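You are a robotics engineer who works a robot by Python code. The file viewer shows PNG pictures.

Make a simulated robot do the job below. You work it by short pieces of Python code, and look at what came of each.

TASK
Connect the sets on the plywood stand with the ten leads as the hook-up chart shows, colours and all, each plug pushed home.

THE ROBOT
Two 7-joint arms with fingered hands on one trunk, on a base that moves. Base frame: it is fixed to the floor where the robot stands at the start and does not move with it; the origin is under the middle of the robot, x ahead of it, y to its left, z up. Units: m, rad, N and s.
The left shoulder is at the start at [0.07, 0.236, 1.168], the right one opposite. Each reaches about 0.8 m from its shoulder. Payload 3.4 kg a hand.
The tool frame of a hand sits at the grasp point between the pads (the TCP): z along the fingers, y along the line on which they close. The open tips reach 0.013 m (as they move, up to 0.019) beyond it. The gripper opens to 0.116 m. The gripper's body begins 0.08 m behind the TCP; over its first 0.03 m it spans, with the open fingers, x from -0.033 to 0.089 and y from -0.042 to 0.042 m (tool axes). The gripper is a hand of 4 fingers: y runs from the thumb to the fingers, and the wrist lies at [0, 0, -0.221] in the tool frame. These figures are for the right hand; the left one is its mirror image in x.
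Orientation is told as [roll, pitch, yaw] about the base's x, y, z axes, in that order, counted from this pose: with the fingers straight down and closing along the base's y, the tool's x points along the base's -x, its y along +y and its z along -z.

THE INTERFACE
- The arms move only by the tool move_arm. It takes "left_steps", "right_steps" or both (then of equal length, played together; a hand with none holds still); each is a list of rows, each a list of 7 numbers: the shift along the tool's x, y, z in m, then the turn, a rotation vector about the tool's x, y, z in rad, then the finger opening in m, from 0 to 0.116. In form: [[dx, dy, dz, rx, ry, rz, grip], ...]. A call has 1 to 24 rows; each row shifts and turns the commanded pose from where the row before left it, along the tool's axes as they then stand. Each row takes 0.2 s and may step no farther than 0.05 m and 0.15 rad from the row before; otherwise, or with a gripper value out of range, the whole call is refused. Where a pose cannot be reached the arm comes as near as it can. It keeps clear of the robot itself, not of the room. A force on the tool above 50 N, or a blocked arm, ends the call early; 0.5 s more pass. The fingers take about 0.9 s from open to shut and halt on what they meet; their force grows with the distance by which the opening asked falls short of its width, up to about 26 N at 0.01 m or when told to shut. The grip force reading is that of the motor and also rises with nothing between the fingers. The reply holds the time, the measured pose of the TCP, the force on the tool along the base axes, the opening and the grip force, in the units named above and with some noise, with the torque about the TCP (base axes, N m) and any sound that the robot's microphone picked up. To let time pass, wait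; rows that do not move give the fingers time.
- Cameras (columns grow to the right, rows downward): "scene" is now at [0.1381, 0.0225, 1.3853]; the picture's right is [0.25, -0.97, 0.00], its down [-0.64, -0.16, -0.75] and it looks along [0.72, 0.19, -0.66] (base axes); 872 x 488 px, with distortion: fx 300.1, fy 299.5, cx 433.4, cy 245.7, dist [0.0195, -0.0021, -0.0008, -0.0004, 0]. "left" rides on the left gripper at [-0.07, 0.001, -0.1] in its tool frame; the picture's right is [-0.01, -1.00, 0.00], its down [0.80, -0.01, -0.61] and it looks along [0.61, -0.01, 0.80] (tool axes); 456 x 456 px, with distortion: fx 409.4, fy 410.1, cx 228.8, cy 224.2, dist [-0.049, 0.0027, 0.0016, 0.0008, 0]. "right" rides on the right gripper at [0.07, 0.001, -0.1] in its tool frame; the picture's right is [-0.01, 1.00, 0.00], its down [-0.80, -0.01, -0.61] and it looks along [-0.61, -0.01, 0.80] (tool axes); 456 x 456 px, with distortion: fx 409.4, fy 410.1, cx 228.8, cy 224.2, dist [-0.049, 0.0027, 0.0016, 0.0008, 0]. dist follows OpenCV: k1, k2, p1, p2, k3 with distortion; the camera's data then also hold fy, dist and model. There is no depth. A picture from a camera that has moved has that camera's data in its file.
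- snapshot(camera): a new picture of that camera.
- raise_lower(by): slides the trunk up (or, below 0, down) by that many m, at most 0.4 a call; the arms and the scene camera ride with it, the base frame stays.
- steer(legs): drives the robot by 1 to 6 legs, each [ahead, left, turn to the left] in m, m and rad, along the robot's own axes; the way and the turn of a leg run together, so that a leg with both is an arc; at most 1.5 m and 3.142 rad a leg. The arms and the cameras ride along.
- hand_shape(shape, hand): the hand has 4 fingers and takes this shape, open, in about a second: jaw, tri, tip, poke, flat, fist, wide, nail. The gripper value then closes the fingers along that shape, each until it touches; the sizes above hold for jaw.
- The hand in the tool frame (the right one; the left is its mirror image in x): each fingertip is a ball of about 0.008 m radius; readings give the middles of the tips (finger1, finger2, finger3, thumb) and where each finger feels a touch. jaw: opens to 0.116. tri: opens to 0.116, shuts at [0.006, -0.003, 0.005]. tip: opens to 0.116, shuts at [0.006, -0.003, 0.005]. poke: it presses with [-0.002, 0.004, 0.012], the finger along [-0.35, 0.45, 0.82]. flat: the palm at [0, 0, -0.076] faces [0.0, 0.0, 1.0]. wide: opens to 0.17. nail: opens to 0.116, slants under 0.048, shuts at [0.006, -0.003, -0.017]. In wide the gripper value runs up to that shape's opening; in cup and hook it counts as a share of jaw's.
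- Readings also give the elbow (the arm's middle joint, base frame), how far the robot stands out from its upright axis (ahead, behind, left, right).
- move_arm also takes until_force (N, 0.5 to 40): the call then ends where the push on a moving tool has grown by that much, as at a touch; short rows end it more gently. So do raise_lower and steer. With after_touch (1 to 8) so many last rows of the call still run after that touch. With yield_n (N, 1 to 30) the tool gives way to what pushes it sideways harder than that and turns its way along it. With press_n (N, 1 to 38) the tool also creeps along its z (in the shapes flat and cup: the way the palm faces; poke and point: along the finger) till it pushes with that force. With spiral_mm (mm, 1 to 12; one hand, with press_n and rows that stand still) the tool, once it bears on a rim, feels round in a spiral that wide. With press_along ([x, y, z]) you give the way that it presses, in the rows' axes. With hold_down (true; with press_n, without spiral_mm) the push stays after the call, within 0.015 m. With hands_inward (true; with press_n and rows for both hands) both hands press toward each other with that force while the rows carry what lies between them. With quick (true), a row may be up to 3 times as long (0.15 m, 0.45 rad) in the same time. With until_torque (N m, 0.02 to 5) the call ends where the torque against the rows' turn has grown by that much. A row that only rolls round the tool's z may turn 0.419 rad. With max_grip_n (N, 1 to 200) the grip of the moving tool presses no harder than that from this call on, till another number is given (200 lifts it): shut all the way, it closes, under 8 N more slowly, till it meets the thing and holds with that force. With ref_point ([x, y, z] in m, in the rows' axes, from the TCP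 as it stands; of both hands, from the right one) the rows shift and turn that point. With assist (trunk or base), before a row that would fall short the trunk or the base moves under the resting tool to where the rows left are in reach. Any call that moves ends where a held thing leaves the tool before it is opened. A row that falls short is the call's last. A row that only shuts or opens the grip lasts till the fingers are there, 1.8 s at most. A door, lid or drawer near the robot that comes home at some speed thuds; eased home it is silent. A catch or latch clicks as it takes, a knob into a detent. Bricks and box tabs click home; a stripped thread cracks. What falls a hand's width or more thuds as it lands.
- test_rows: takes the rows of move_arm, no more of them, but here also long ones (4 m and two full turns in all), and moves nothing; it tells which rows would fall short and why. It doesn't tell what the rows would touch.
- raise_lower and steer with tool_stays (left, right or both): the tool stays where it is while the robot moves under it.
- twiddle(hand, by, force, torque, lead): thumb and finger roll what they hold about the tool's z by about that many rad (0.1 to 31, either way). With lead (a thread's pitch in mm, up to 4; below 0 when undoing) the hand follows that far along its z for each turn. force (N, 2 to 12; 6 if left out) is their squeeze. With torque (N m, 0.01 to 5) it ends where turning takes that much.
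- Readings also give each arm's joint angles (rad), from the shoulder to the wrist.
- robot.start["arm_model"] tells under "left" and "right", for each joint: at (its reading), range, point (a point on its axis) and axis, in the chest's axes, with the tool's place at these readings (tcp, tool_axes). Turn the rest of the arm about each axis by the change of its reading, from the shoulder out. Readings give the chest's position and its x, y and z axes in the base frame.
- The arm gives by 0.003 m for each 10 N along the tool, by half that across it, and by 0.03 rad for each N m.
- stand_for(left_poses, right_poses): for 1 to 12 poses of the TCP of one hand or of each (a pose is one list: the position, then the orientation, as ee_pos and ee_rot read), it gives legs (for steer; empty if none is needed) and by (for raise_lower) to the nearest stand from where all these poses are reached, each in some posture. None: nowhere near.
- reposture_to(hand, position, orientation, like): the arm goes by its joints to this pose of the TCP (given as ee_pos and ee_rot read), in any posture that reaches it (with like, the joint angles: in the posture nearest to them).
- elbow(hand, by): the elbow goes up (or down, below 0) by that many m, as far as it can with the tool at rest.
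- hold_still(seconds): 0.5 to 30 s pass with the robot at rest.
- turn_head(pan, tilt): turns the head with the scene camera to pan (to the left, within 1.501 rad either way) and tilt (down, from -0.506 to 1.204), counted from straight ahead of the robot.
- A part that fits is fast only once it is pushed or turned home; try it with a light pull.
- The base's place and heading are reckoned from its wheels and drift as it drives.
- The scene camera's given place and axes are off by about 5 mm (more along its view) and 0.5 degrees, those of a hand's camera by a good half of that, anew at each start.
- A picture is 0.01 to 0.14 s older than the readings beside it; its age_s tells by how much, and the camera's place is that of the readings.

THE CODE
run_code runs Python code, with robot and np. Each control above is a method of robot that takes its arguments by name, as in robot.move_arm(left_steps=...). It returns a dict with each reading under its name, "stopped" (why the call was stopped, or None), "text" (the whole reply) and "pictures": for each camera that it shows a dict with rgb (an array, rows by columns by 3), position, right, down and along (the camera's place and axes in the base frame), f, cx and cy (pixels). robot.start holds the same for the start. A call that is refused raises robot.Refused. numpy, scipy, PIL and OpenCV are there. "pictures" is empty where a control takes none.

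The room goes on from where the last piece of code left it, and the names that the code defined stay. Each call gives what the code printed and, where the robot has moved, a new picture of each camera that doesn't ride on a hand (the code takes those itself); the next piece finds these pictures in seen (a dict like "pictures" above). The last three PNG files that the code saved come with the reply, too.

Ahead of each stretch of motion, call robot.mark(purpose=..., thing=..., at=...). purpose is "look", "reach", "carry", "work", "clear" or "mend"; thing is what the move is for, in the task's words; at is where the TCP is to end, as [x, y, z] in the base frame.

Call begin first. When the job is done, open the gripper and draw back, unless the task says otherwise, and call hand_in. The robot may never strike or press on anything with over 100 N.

Request:
begin()

```text
The code runs in /workdir/runs/start0.
t: 0.0
left_ee_pos: [0.5057, 0.2364, 1.2173]
left_ee_rot: [-0.002, 0.002, 0.001]
left_wrist_force: [-1.0, 0.4, 0.1]
left_wrist_torque: [-0.03, -0.01, -0.02]
left_finger_gap: 0.116
left_gripper_force: 0.1
left_shape: jaw
left_fingertips: [[-0.0194, 0.0666, 0.005], [0.0189, 0.0657, 0.0048], [0.0192, -0.0657, 0.0049], [-0.0197, -0.0667, 0.0048]]
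left_joint angles: [2.173, 0.628, -1.637, 1.192, -1.206, 2.011, -0.939]
left_elbow: [0.2687, 0.3733, 1.3042]
right_ee_pos: [0.411, -0.0142, 1.2013]
right_ee_rot: [0.0, 0.0, 0.0]
right_wrist_force: [-0.3, 0.2, -1.0]
right_wrist_torque: [-0.01, 0.0, 0.0]
right_finger_gap: 0.1159
right_gripper_force: 0.2
right_shape: jaw
right_fingertips: [[0.019, 0.0653, 0.0052], [-0.0196, 0.0662, 0.005], [-0.0194, -0.0656, 0.0053], [0.0195, -0.0663, 0.0048]]
right_joint angles: [1.981, 0.225, -1.257, 1.408, 1.934, -2.011, -0.241]
right_elbow: [0.3174, -0.2699, 1.2856]
trunk travel left (down, up): [-0.675, 0.265]
robot x, y, heading: [0.0038, -0.0009, 0.003]
stands out: [0.601, 0.263, 0.44, 0.34]
chest position: [0.0042, 0.001, 1.1679]
chest axes: [[1.0, 0.0, -0.003], [0.0, 1.0, -0.0007], [0.003, 0.0007, 1.0]]
head pan, tilt: [0.25, 0.723]
at 0 s; pictures: scene
```

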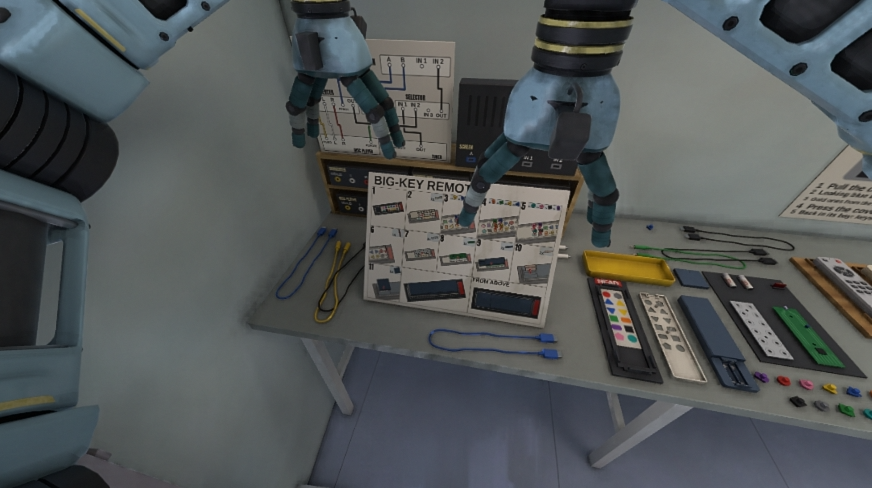

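```python
import json, cv2
from PIL import Image
print({k:(v if k not in('pictures','text') else None) for k,v in robot.start.items()})
def save(p,name,scale=1,crop=None):
    im=p['rgb'] if isinstance(p,dict) else p
    if crop: im=im[crop[1]:crop[3],crop[0]:crop[2]]
    if scale!=1: im=cv2.resize(im,None,fx=scale,fy=scale,interpolation=cv2.INTER_CUBIC)
    Image.fromarray(im).save(name)
r=robot.snapshot(camera='scene'); print(r.keys()); p=r['pictures']['scene']; print({k:v for k,v in p.items() if k!='rgb'})
save(p,'s.png',2)
for c in('left','right'):
    r=robot.snapshot(camera=c); save(r['pictures'][c],c+'.png',2)
```

```text
{'stopped': None, 'text': None, 't': 0.0, 'left_ee_pos': [0.5057, 0.2364, 1.2173], 'left_ee_rot': [-0.002, 0.002, 0.001], 'left_wrist_force': [-1.0, 0.4, 0.1], 'left_wrist_torque': [-0.03, -0.01, -0.02], 'left_finger_gap': 0.116, 'left_gripper_force': 0.1, 'left_shape': 'jaw', 'left_fingertips': [[-0.0194, 0.0666, 0.005], [0.0189, 0.0657, 0.0048], [0.0192, -0.0657, 0.0049], [-0.0197, -0.0667, 0.0048]], 'left_joint angles': [2.173, 0.628, -1.637, 1.192, -1.206, 2.011, -0.939], 'left_elbow': [0.2687, 0.3733, 1.3042], 'right_ee_pos': [0.411, -0.0142, 1.2013], 'right_ee_rot': [0.0, 0.0, 0.0], 'right_wrist_force': [-0.3, 0.2, -1.0], 'right_wrist_torque': [-0.01, 0.0, 0.0], 'right_finger_gap': 0.1159, 'right_gripper_force': 0.2, 'right_shape': 'jaw', 'right_fingertips': [[0.019, 0.0653, 0.0052], [-0.0196, 0.0662, 0.005], [-0.0194, -0.0656, 0.0053], [0.0195, -0.0663, 0.0048]], 'right_joint angles': [1.981, 0.225, -1.257, 1.408, 1.934, -2.011, -0.241], 'right_elbow': [0.3174, -0.2699, 1.2856], 'trunk travel left (down, up)': [-0.675, 0.265], 'robot x, y, heading': [0.0038, -0.0009, 0.003], 'stands out': [0.601, 0.263, 0.44, 0.34], 'chest position': [0.0042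, 0.001, 1.1679], 'chest axes': [[1.0, 0.0, -0.003], [0.0, 1.0, -0.0007], [0.003, 0.0007, 1.0]], 'head pan, tilt': [0.25, 0.723], 'pictures': None, 'arm_model': {'left': {'at': [2.17276, 0.62849, -1.63642, 1.19258, -1.20585, 2.01097, -0.93969], 'range': [[-1.15192, 2.96706], [-0.40143, 2.56563], [-2.56563, 2.56563], [0.03491, 2.51327], [-2.86234, 2.86234], [-2.00713, 2.00713], [-3.00197, 3.00197]], 'point': [[0.0665, 0.1683, 0.0004], [0.0665, 0.2352, 0.0005], [0.1211, 0.2834, 0.0383], [0.2633, 0.3728, 0.1344], [0.3463, 0.3452, 0.1855], [0.4967, 0.2351, 0.2741], [0.497, 0.2351, 0.2191]], 'axis': [[0.0, -1.0, -0.0007], [-0.5688, -0.0006, 0.8225], [-0.6653, -0.5875, -0.4606], [0.5359, 0.0537, -0.8426], [-0.7287, 0.5335, -0.4295], [0.5896, 0.8077, 0.0028], [-0.0046, -0.0001, 1.0]], 'slides': [False, False, False, False, False, False, False], 'tcp': [0.4977, 0.2351, 0.0527], 'tool_axes': [[-1.0, -0.0006, -0.0046], [-0.0006, 1.0, 0.0001], [0.0046, 0.0001, -1.0]]}, 'right': {'at': [1.98077, 0.22585, -1.25716, 1.40813, 1.93452, -2.01027, -0.24155], 'range': [[-1.15192, 2.96706], [-0.40143, 2.56563], [-2.56563, 2.56563], [0.03491, 2.51327], [-2.86234, 2.86234], [-2.00713, 2.00713], [-3.00197, 3.00197]], 'point': [[0.0665, -0.1701, 0.0002], [0.0665, -0.237, 0.0001], [0.1397, -0.2554, 0.0322], [0.3127, -0.2717, 0.1176], [0.3584, -0.197, 0.1685], [0.4028, -0.0158, 0.2567], [0.403, -0.0157, 0.2017]], 'axis': [[0.0, -1.0, -0.0007], [0.4014, 0.0007, -0.9159], [0.8927, -0.2242, 0.391], [-0.4451, -0.3014, 0.8433], [0.2148, 0.8783, 0.4272], [0.9708, -0.2398, 0.0049], [0.0052, 0.0007, -1.0]], 'slides': [False, False, False, False, False, False, False], 'tcp': [0.4039, -0.0156, 0.0352], 'tool_axes': [[-1.0, 0.0006, -0.0052], [0.0006, 1.0, 0.0007], [0.0052, 0.0007, -1.0]]}}}
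dict_keys(['stopped', 'text', 'taken', 'pictures'])
{'position': array([0.1381, 0.0225, 1.3853]), 'right': array([ 0.2477, -0.9688,  0.    ]), 'down': array([-0.6431, -0.1644, -0.7479]), 'along': array([ 0.7246,  0.1853, -0.6638]), 'f': 300.1, 'cx': 433.4, 'cy': 245.7, 'fy': 299.5, 'dist': array([ 0.0195, -0.0021, -0.0008, -0.0004,  0.    ]), 'model': 'radial', 'age_s': 0.1}
at 0 s; pictures: s.png, left.png, right.png
```

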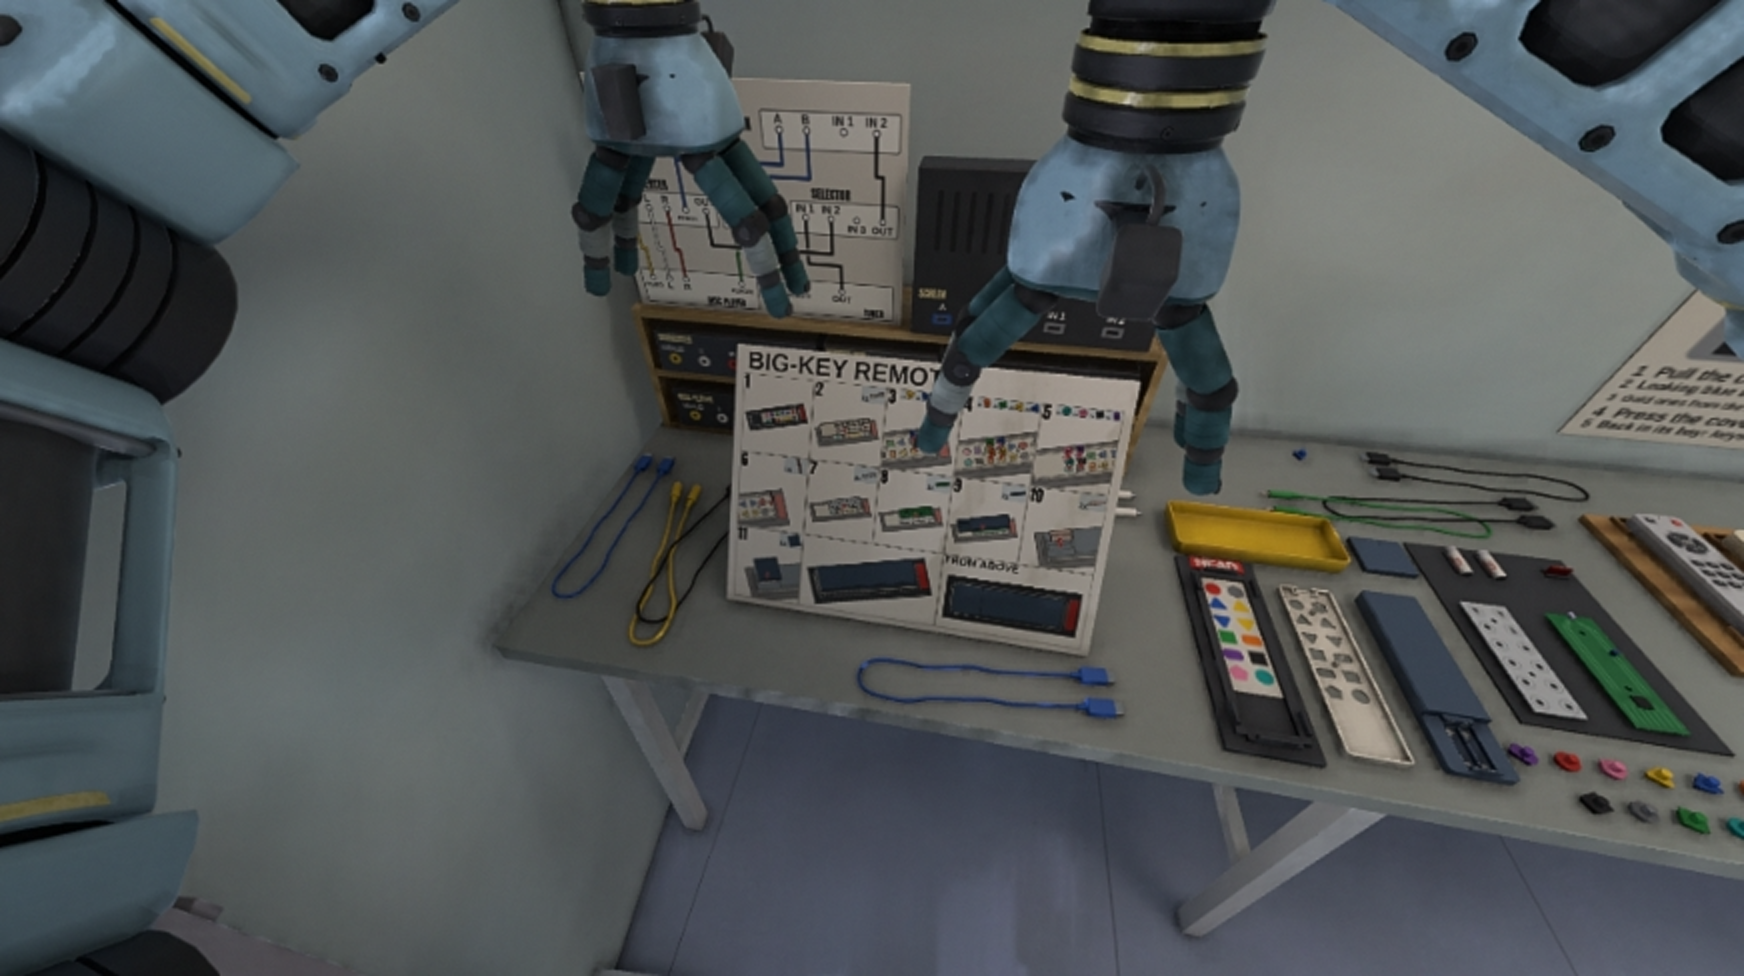

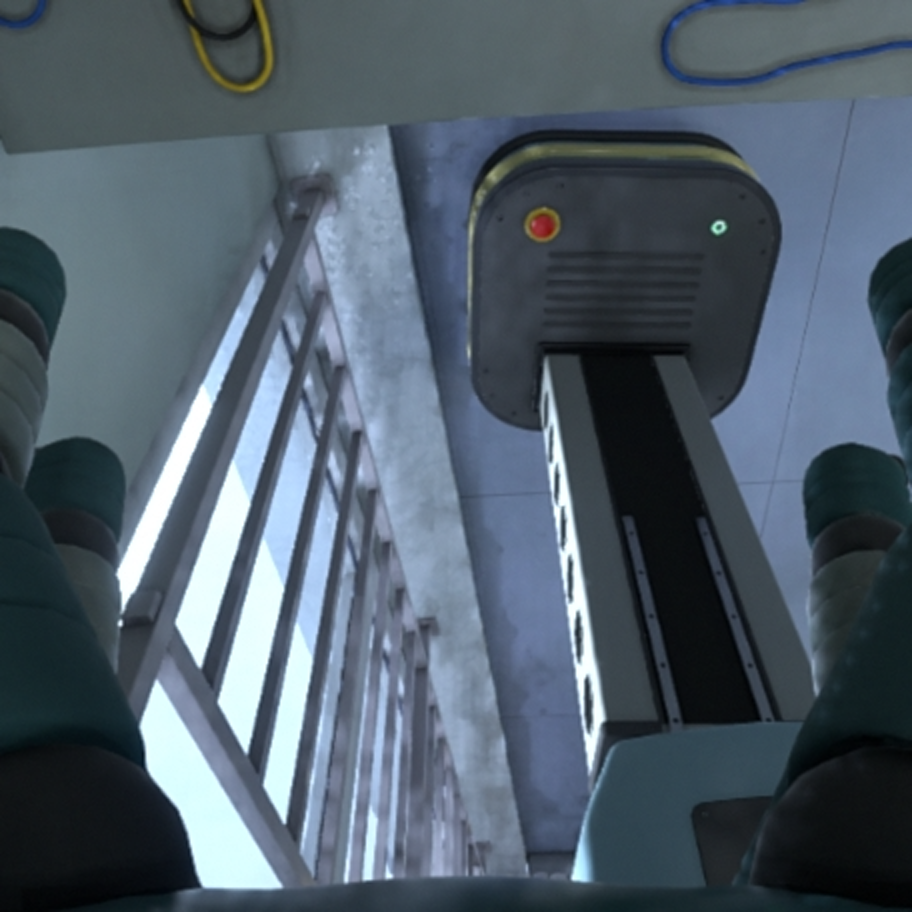

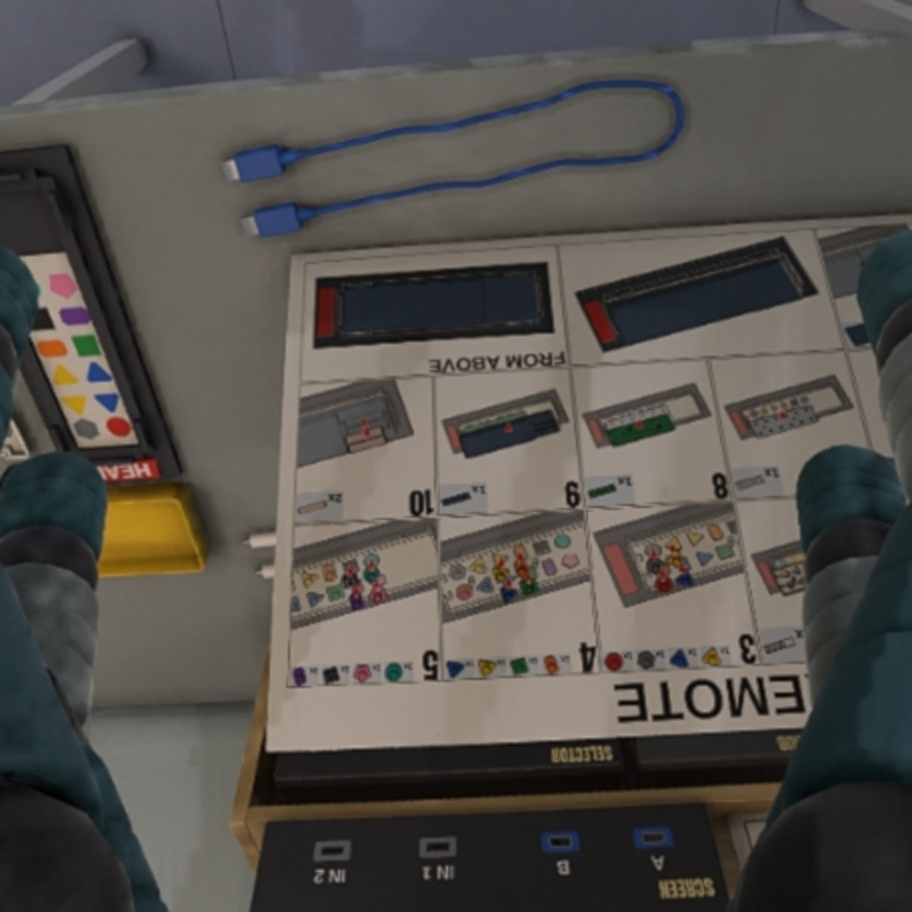

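```python
from scipy.spatial.transform import Rotation as Rot
np.set_printoptions(precision=4,suppress=True,linewidth=150)
def snap(c): return robot.snapshot(camera=c)['pictures'][c]
def Kd(p): return np.array([[p['f'],0,p['cx']],[0,p.get('fy',p['f']),p['cy']],[0,0,1.]]),np.array(p['dist'],float)
def Rc(p):
    M=np.array([p['right'],p['down'],p['along']],float).T
    U,_,V=np.linalg.svd(M); return U@V
def ray(p,uv):
    K,d=Kd(p); n=cv2.undistortPoints(np.array([[uv]],float),K,d)[0,0]
    v=Rc(p)@np.array([n[0],n[1],1]); return np.array(p['position'],float),v/np.linalg.norm(v)
def proj(p,X):
    K,d=Kd(p); X=np.atleast_2d(np.array(X,float)); c=(X-p['position'])@Rc(p)
    return cv2.projectPoints(c,np.zeros(3),np.zeros(3),K,d)[0].reshape(-1,2).squeeze()
def onplane(p,uv,P0,n):
    o,v=ray(p,uv); n=np.array(n,float); return o+v*((np.array(P0)-o)@n)/(v@n)
def onz(p,uv,z): return onplane(p,uv,[0,0,z],[0,0,1])
def tri(obs):
    A=np.zeros((3,3));b=np.zeros(3)
    for p,uv in obs:
        o,v=ray(p,uv);M=np.eye(3)-np.outer(v,v);A+=M;b+=M@o
    X=np.linalg.solve(A,b)
    return X,[np.round(proj(p,X)-np.array(uv),1) for p,uv in obs]
S0=snap('scene');L0=snap('left');R0=snap('right')
h=lambda u,v:(u/2-.25,v/2-.25)
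for n,a,b in [('blueplug1',(1093,676),(277,220)),('blueplug2',(1102,708),(258,164)),('board BR',(1087,653),(293,255)),('board TR',(1139,381),(268,749)),('A',(941,319),(654,838)),('IN1',(1054,327),(437,847)),('IN2',(1112,331),(332,850)),('white1',(1131,495),(260,572)),('white2',(1138,513),(247,541))]:
    print(n,*tri([(S0,h(*a)),(R0,h(*b))]))
print(tri([(S0,h(497,648)),(L0,h(8,152))]))
print(tri([(S0,h(645,644)),(L0,h(240,90))]))
save(S0,'s.png',5,(260,20,600,340))
```

```text
blueplug1 [ 0.5328 -0.1251  0.8175] [array([1.3, 0.2]), array([ 2. , -0.1])]
blueplug2 [ 0.4986 -0.1328  0.8156] [array([1. , 0.2]), array([ 1.6, -0. ])]
board BR [ 0.5499 -0.1156  0.8314] [array([1. , 0.2]), array([ 1.6, -0. ])]
board TR [ 0.6612 -0.0995  1.0975] [array([ 0.6, -0.1]), array([ 1. , -0.4])]
A [0.8768 0.1116 1.0308] [array([0.1, 0.8]), array([0.6, 1.6])]
IN1 [ 0.8618 -0.0311  1.0434] [array([0.5, 1. ]), array([1.3, 1.8])]
IN2 [ 0.6847 -0.0691  1.131 ] [array([1. , 0.1]), array([ 2., -0.])]
white1 [ 0.8114 -0.1743  0.844 ] [array([ 0.9, -0.1]), array([ 1.4, -0.3])]
white2 [ 0.7837 -0.1821  0.8378] [array([ 0.6, -0. ]), array([ 0.9, -0.2])]
(array([0.4144, 0.5196, 0.8029]), [array([1. , 0.2]), array([-1.4,  0.8])])
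(array([0.4541, 0.3609, 0.8116]), [array([-0.6, -0. ]), array([ 1. , -0.5])])
at 0 s; pictures: s.png
```

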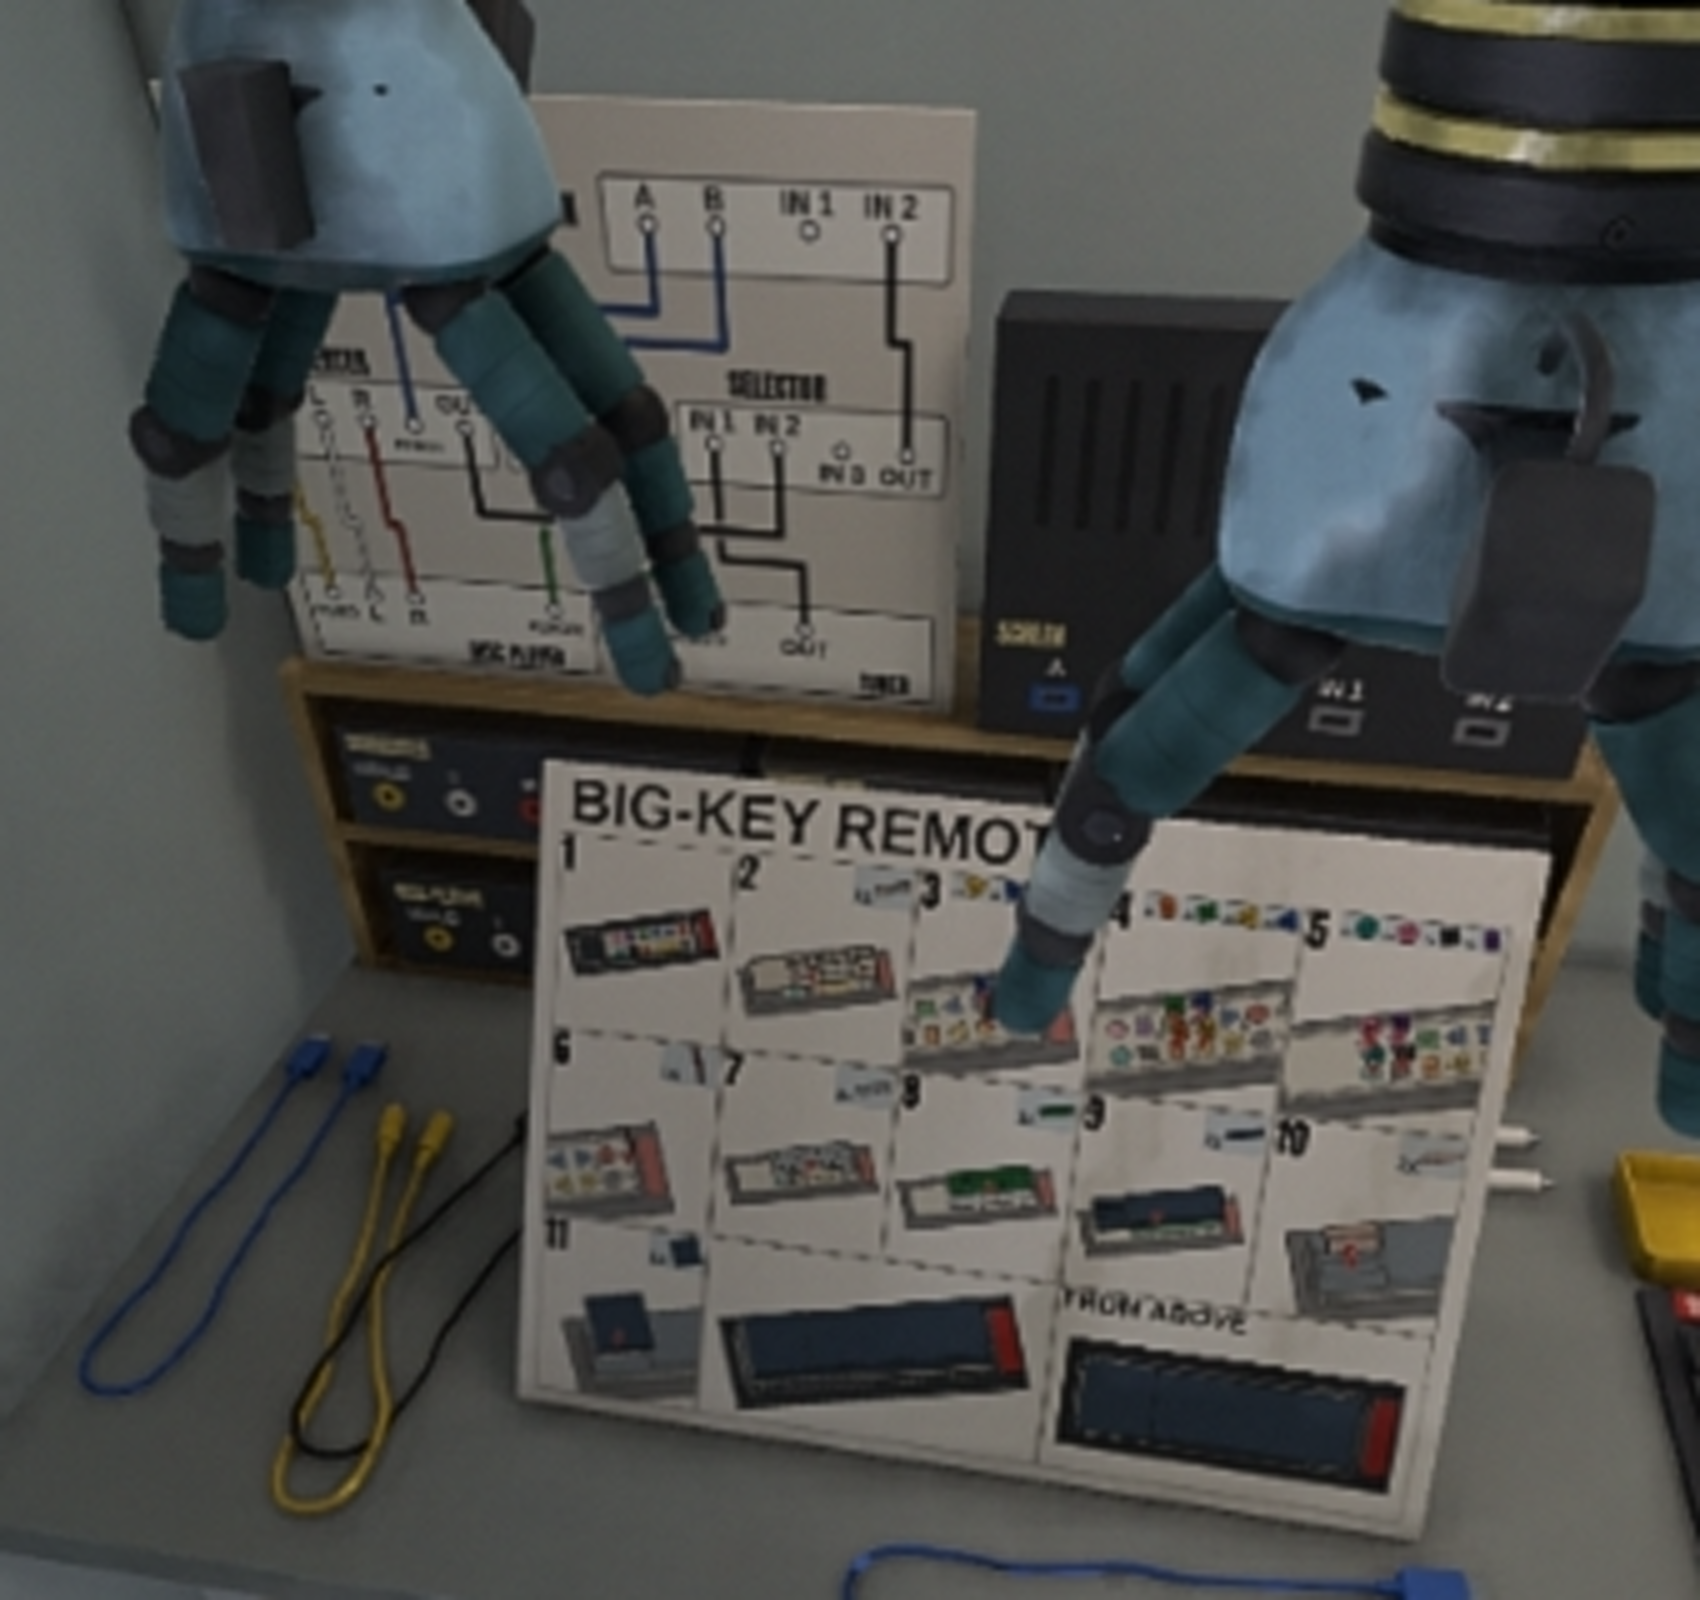

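```python
robot.mark(purpose='look',thing='hook-up chart, sets and leads behind the board',at=[0.411,-0.014,1.455])
r=robot.raise_lower(by=0.255); print(r['text'])
S1=snap('scene');L1=snap('left');R1=snap('right')
save(S1,'s.png',2);save(R1,'right.png',2);save(L1,'left.png',2)
```

```text
t: 3.7
left_ee_pos: [0.5058, 0.2367, 1.4705]
left_ee_rot: [-0.002, 0.002, 0.003]
left_wrist_force: [-0.9, -0.5, 1.1]
left_wrist_torque: [-0.01, 0.02, -0.02]
left_finger_gap: 0.116
left_gripper_force: 0.0
left_shape: jaw
left_fingertips: [[-0.0194, 0.0666, 0.005], [0.0189, 0.0657, 0.0048], [0.0192, -0.0657, 0.0049], [-0.0197, -0.0667, 0.0048]]
left_joint angles: [2.176, 0.628, -1.641, 1.194, -1.201, 2.011, -0.939]
left_elbow: [0.2651, 0.3752, 1.5581]
right_ee_pos: [0.4108, -0.0135, 1.4552]
right_ee_rot: [-0.002, 0.002, 0.0]
right_wrist_force: [0.3, -0.2, -0.5]
right_wrist_torque: [0.0, 0.03, 0.02]
right_finger_gap: 0.1159
right_gripper_force: 0.1
right_shape: jaw
right_fingertips: [[0.019, 0.0653, 0.0052], [-0.0196, 0.0662, 0.005], [-0.0194, -0.0656, 0.0053], [0.0195, -0.0663, 0.0048]]
right_joint angles: [1.983, 0.227, -1.26, 1.41, 1.939, -2.009, -0.241]
right_elbow: [0.3153, -0.2709, 1.5411]
trunk travel left (down, up): [-0.93, 0.01]
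robot x, y, heading: [0.0038, -0.0009, 0.003]
stands out: [0.601, 0.263, 0.441, 0.34]
chest position: [0.0045, 0.0007, 1.4223]
chest axes: [[1.0, 0.0, -0.0031], [0.0, 1.0, -0.0008], [0.0031, 0.0008, 1.0]]
head pan, tilt: [0.25, 0.723]
at 4 s; pictures: scene, s.png, right.png, left.png
```

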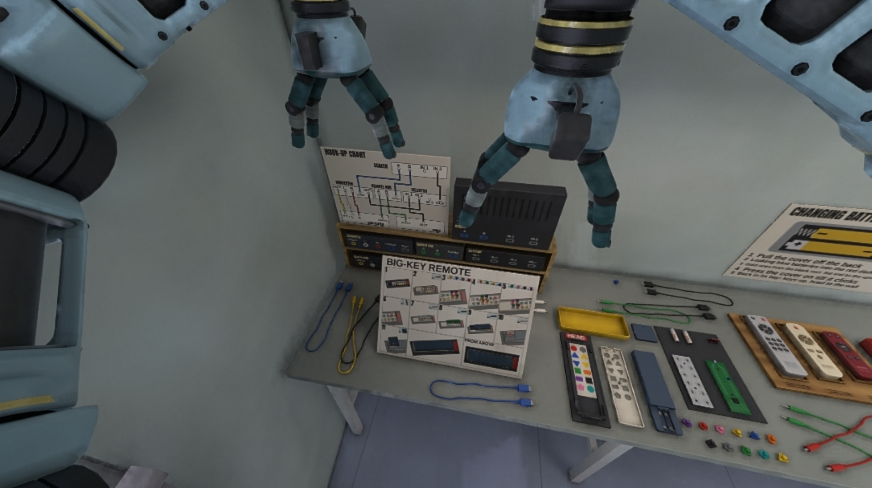

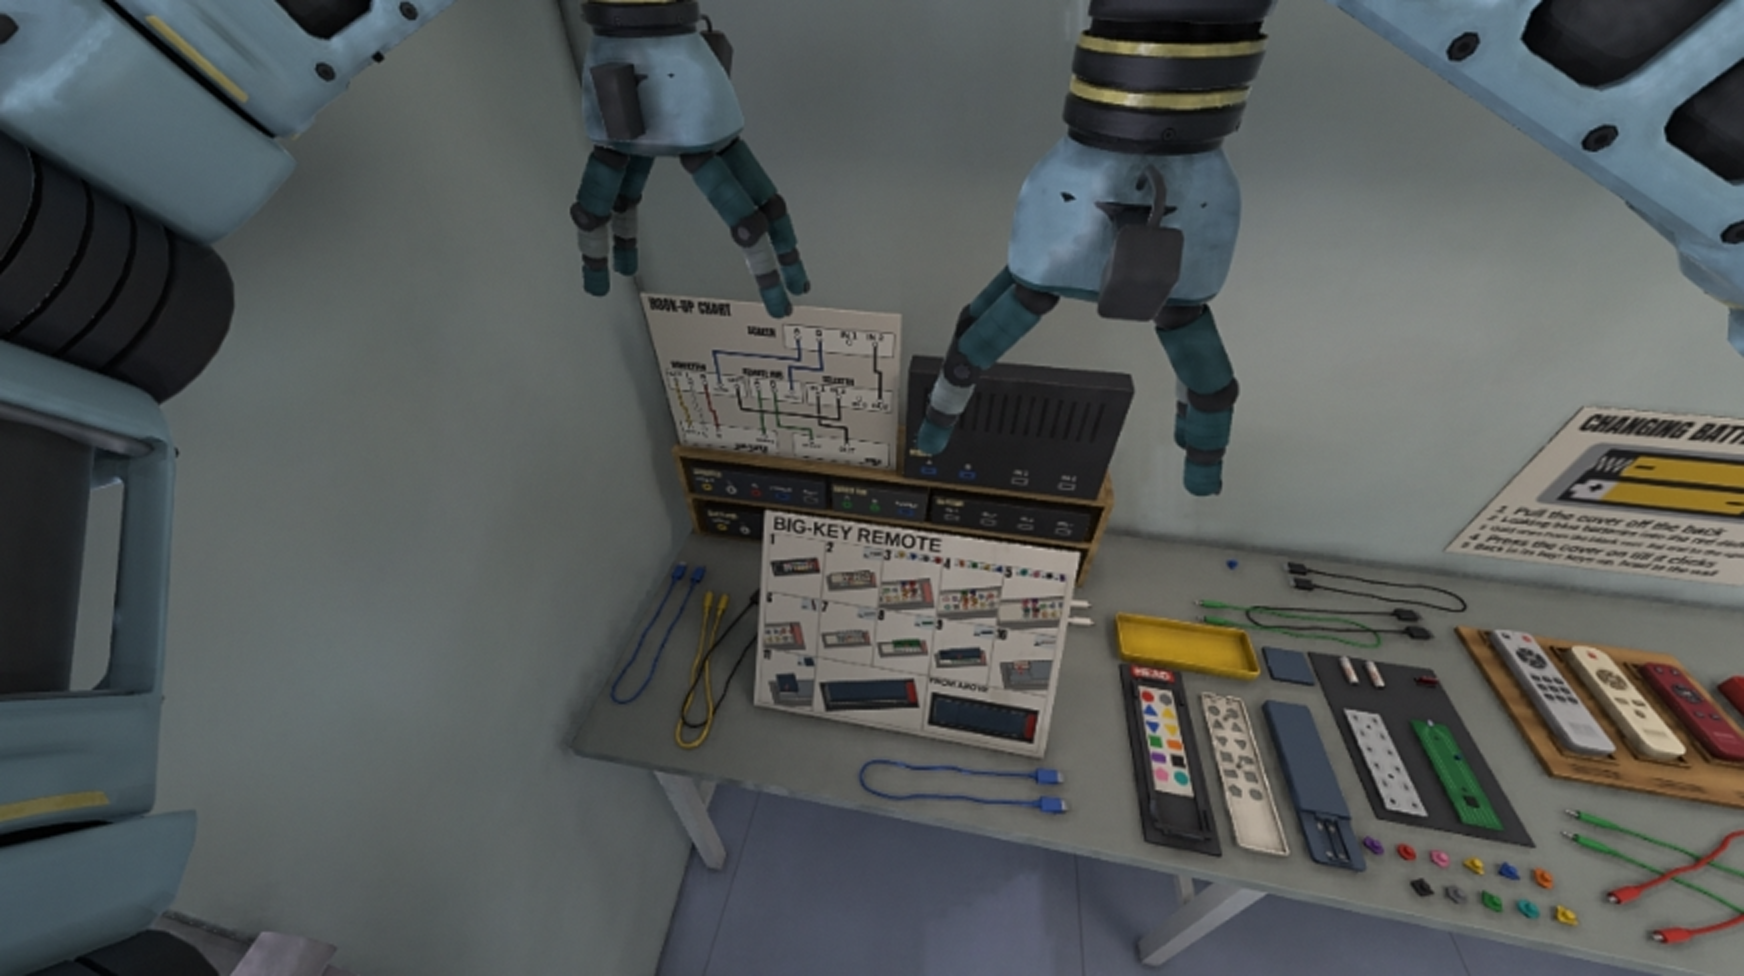

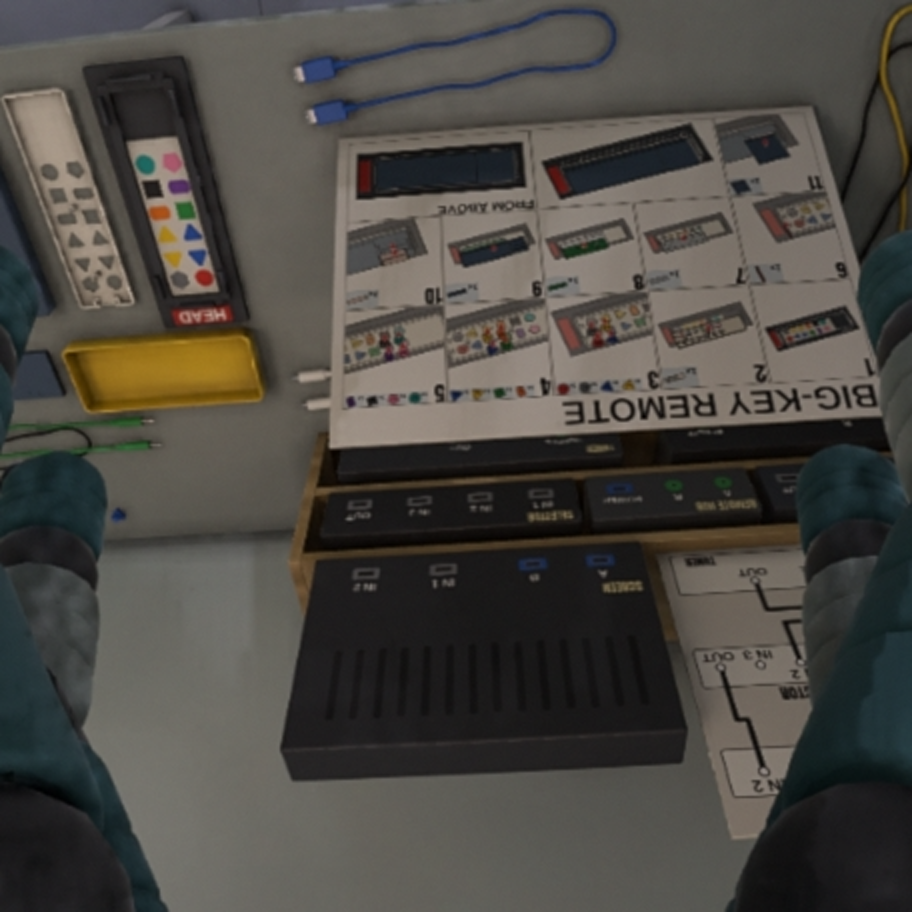

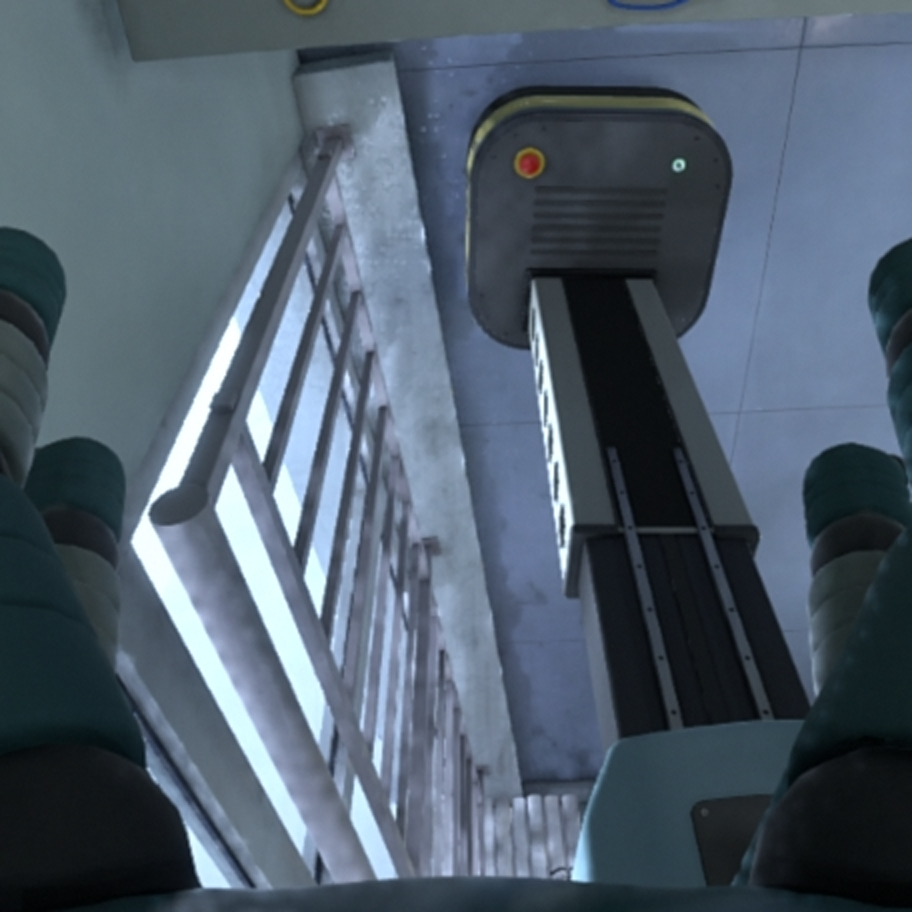

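```python
def snapavg(c,n=6):
    ps=[snap(c) for _ in range(n)]
    p=dict(ps[-1]); p['rgb']=np.mean([q['rgb'].astype(float) for q in ps],0).round().astype(np.uint8)
    for k in('position','right','down','along'): p[k]=np.mean([q[k] for q in ps],0)
    return p
S1=snapavg('scene',10);R1=snapavg('right',6)
def gam(im,g=0.7): return (255*(im/255.)**g).astype(np.uint8)
save(gam(S1['rgb']),'s.png',10,(315,140,465,275))
save(gam(S1['rgb']),'s2.png',6,(300,200,590,400))
save(gam(R1['rgb'][::-1,::-1]),'right.png',4,(0,20,350,300))
```

```text
at 4 s; pictures: s.png, s2.png, right.png
```

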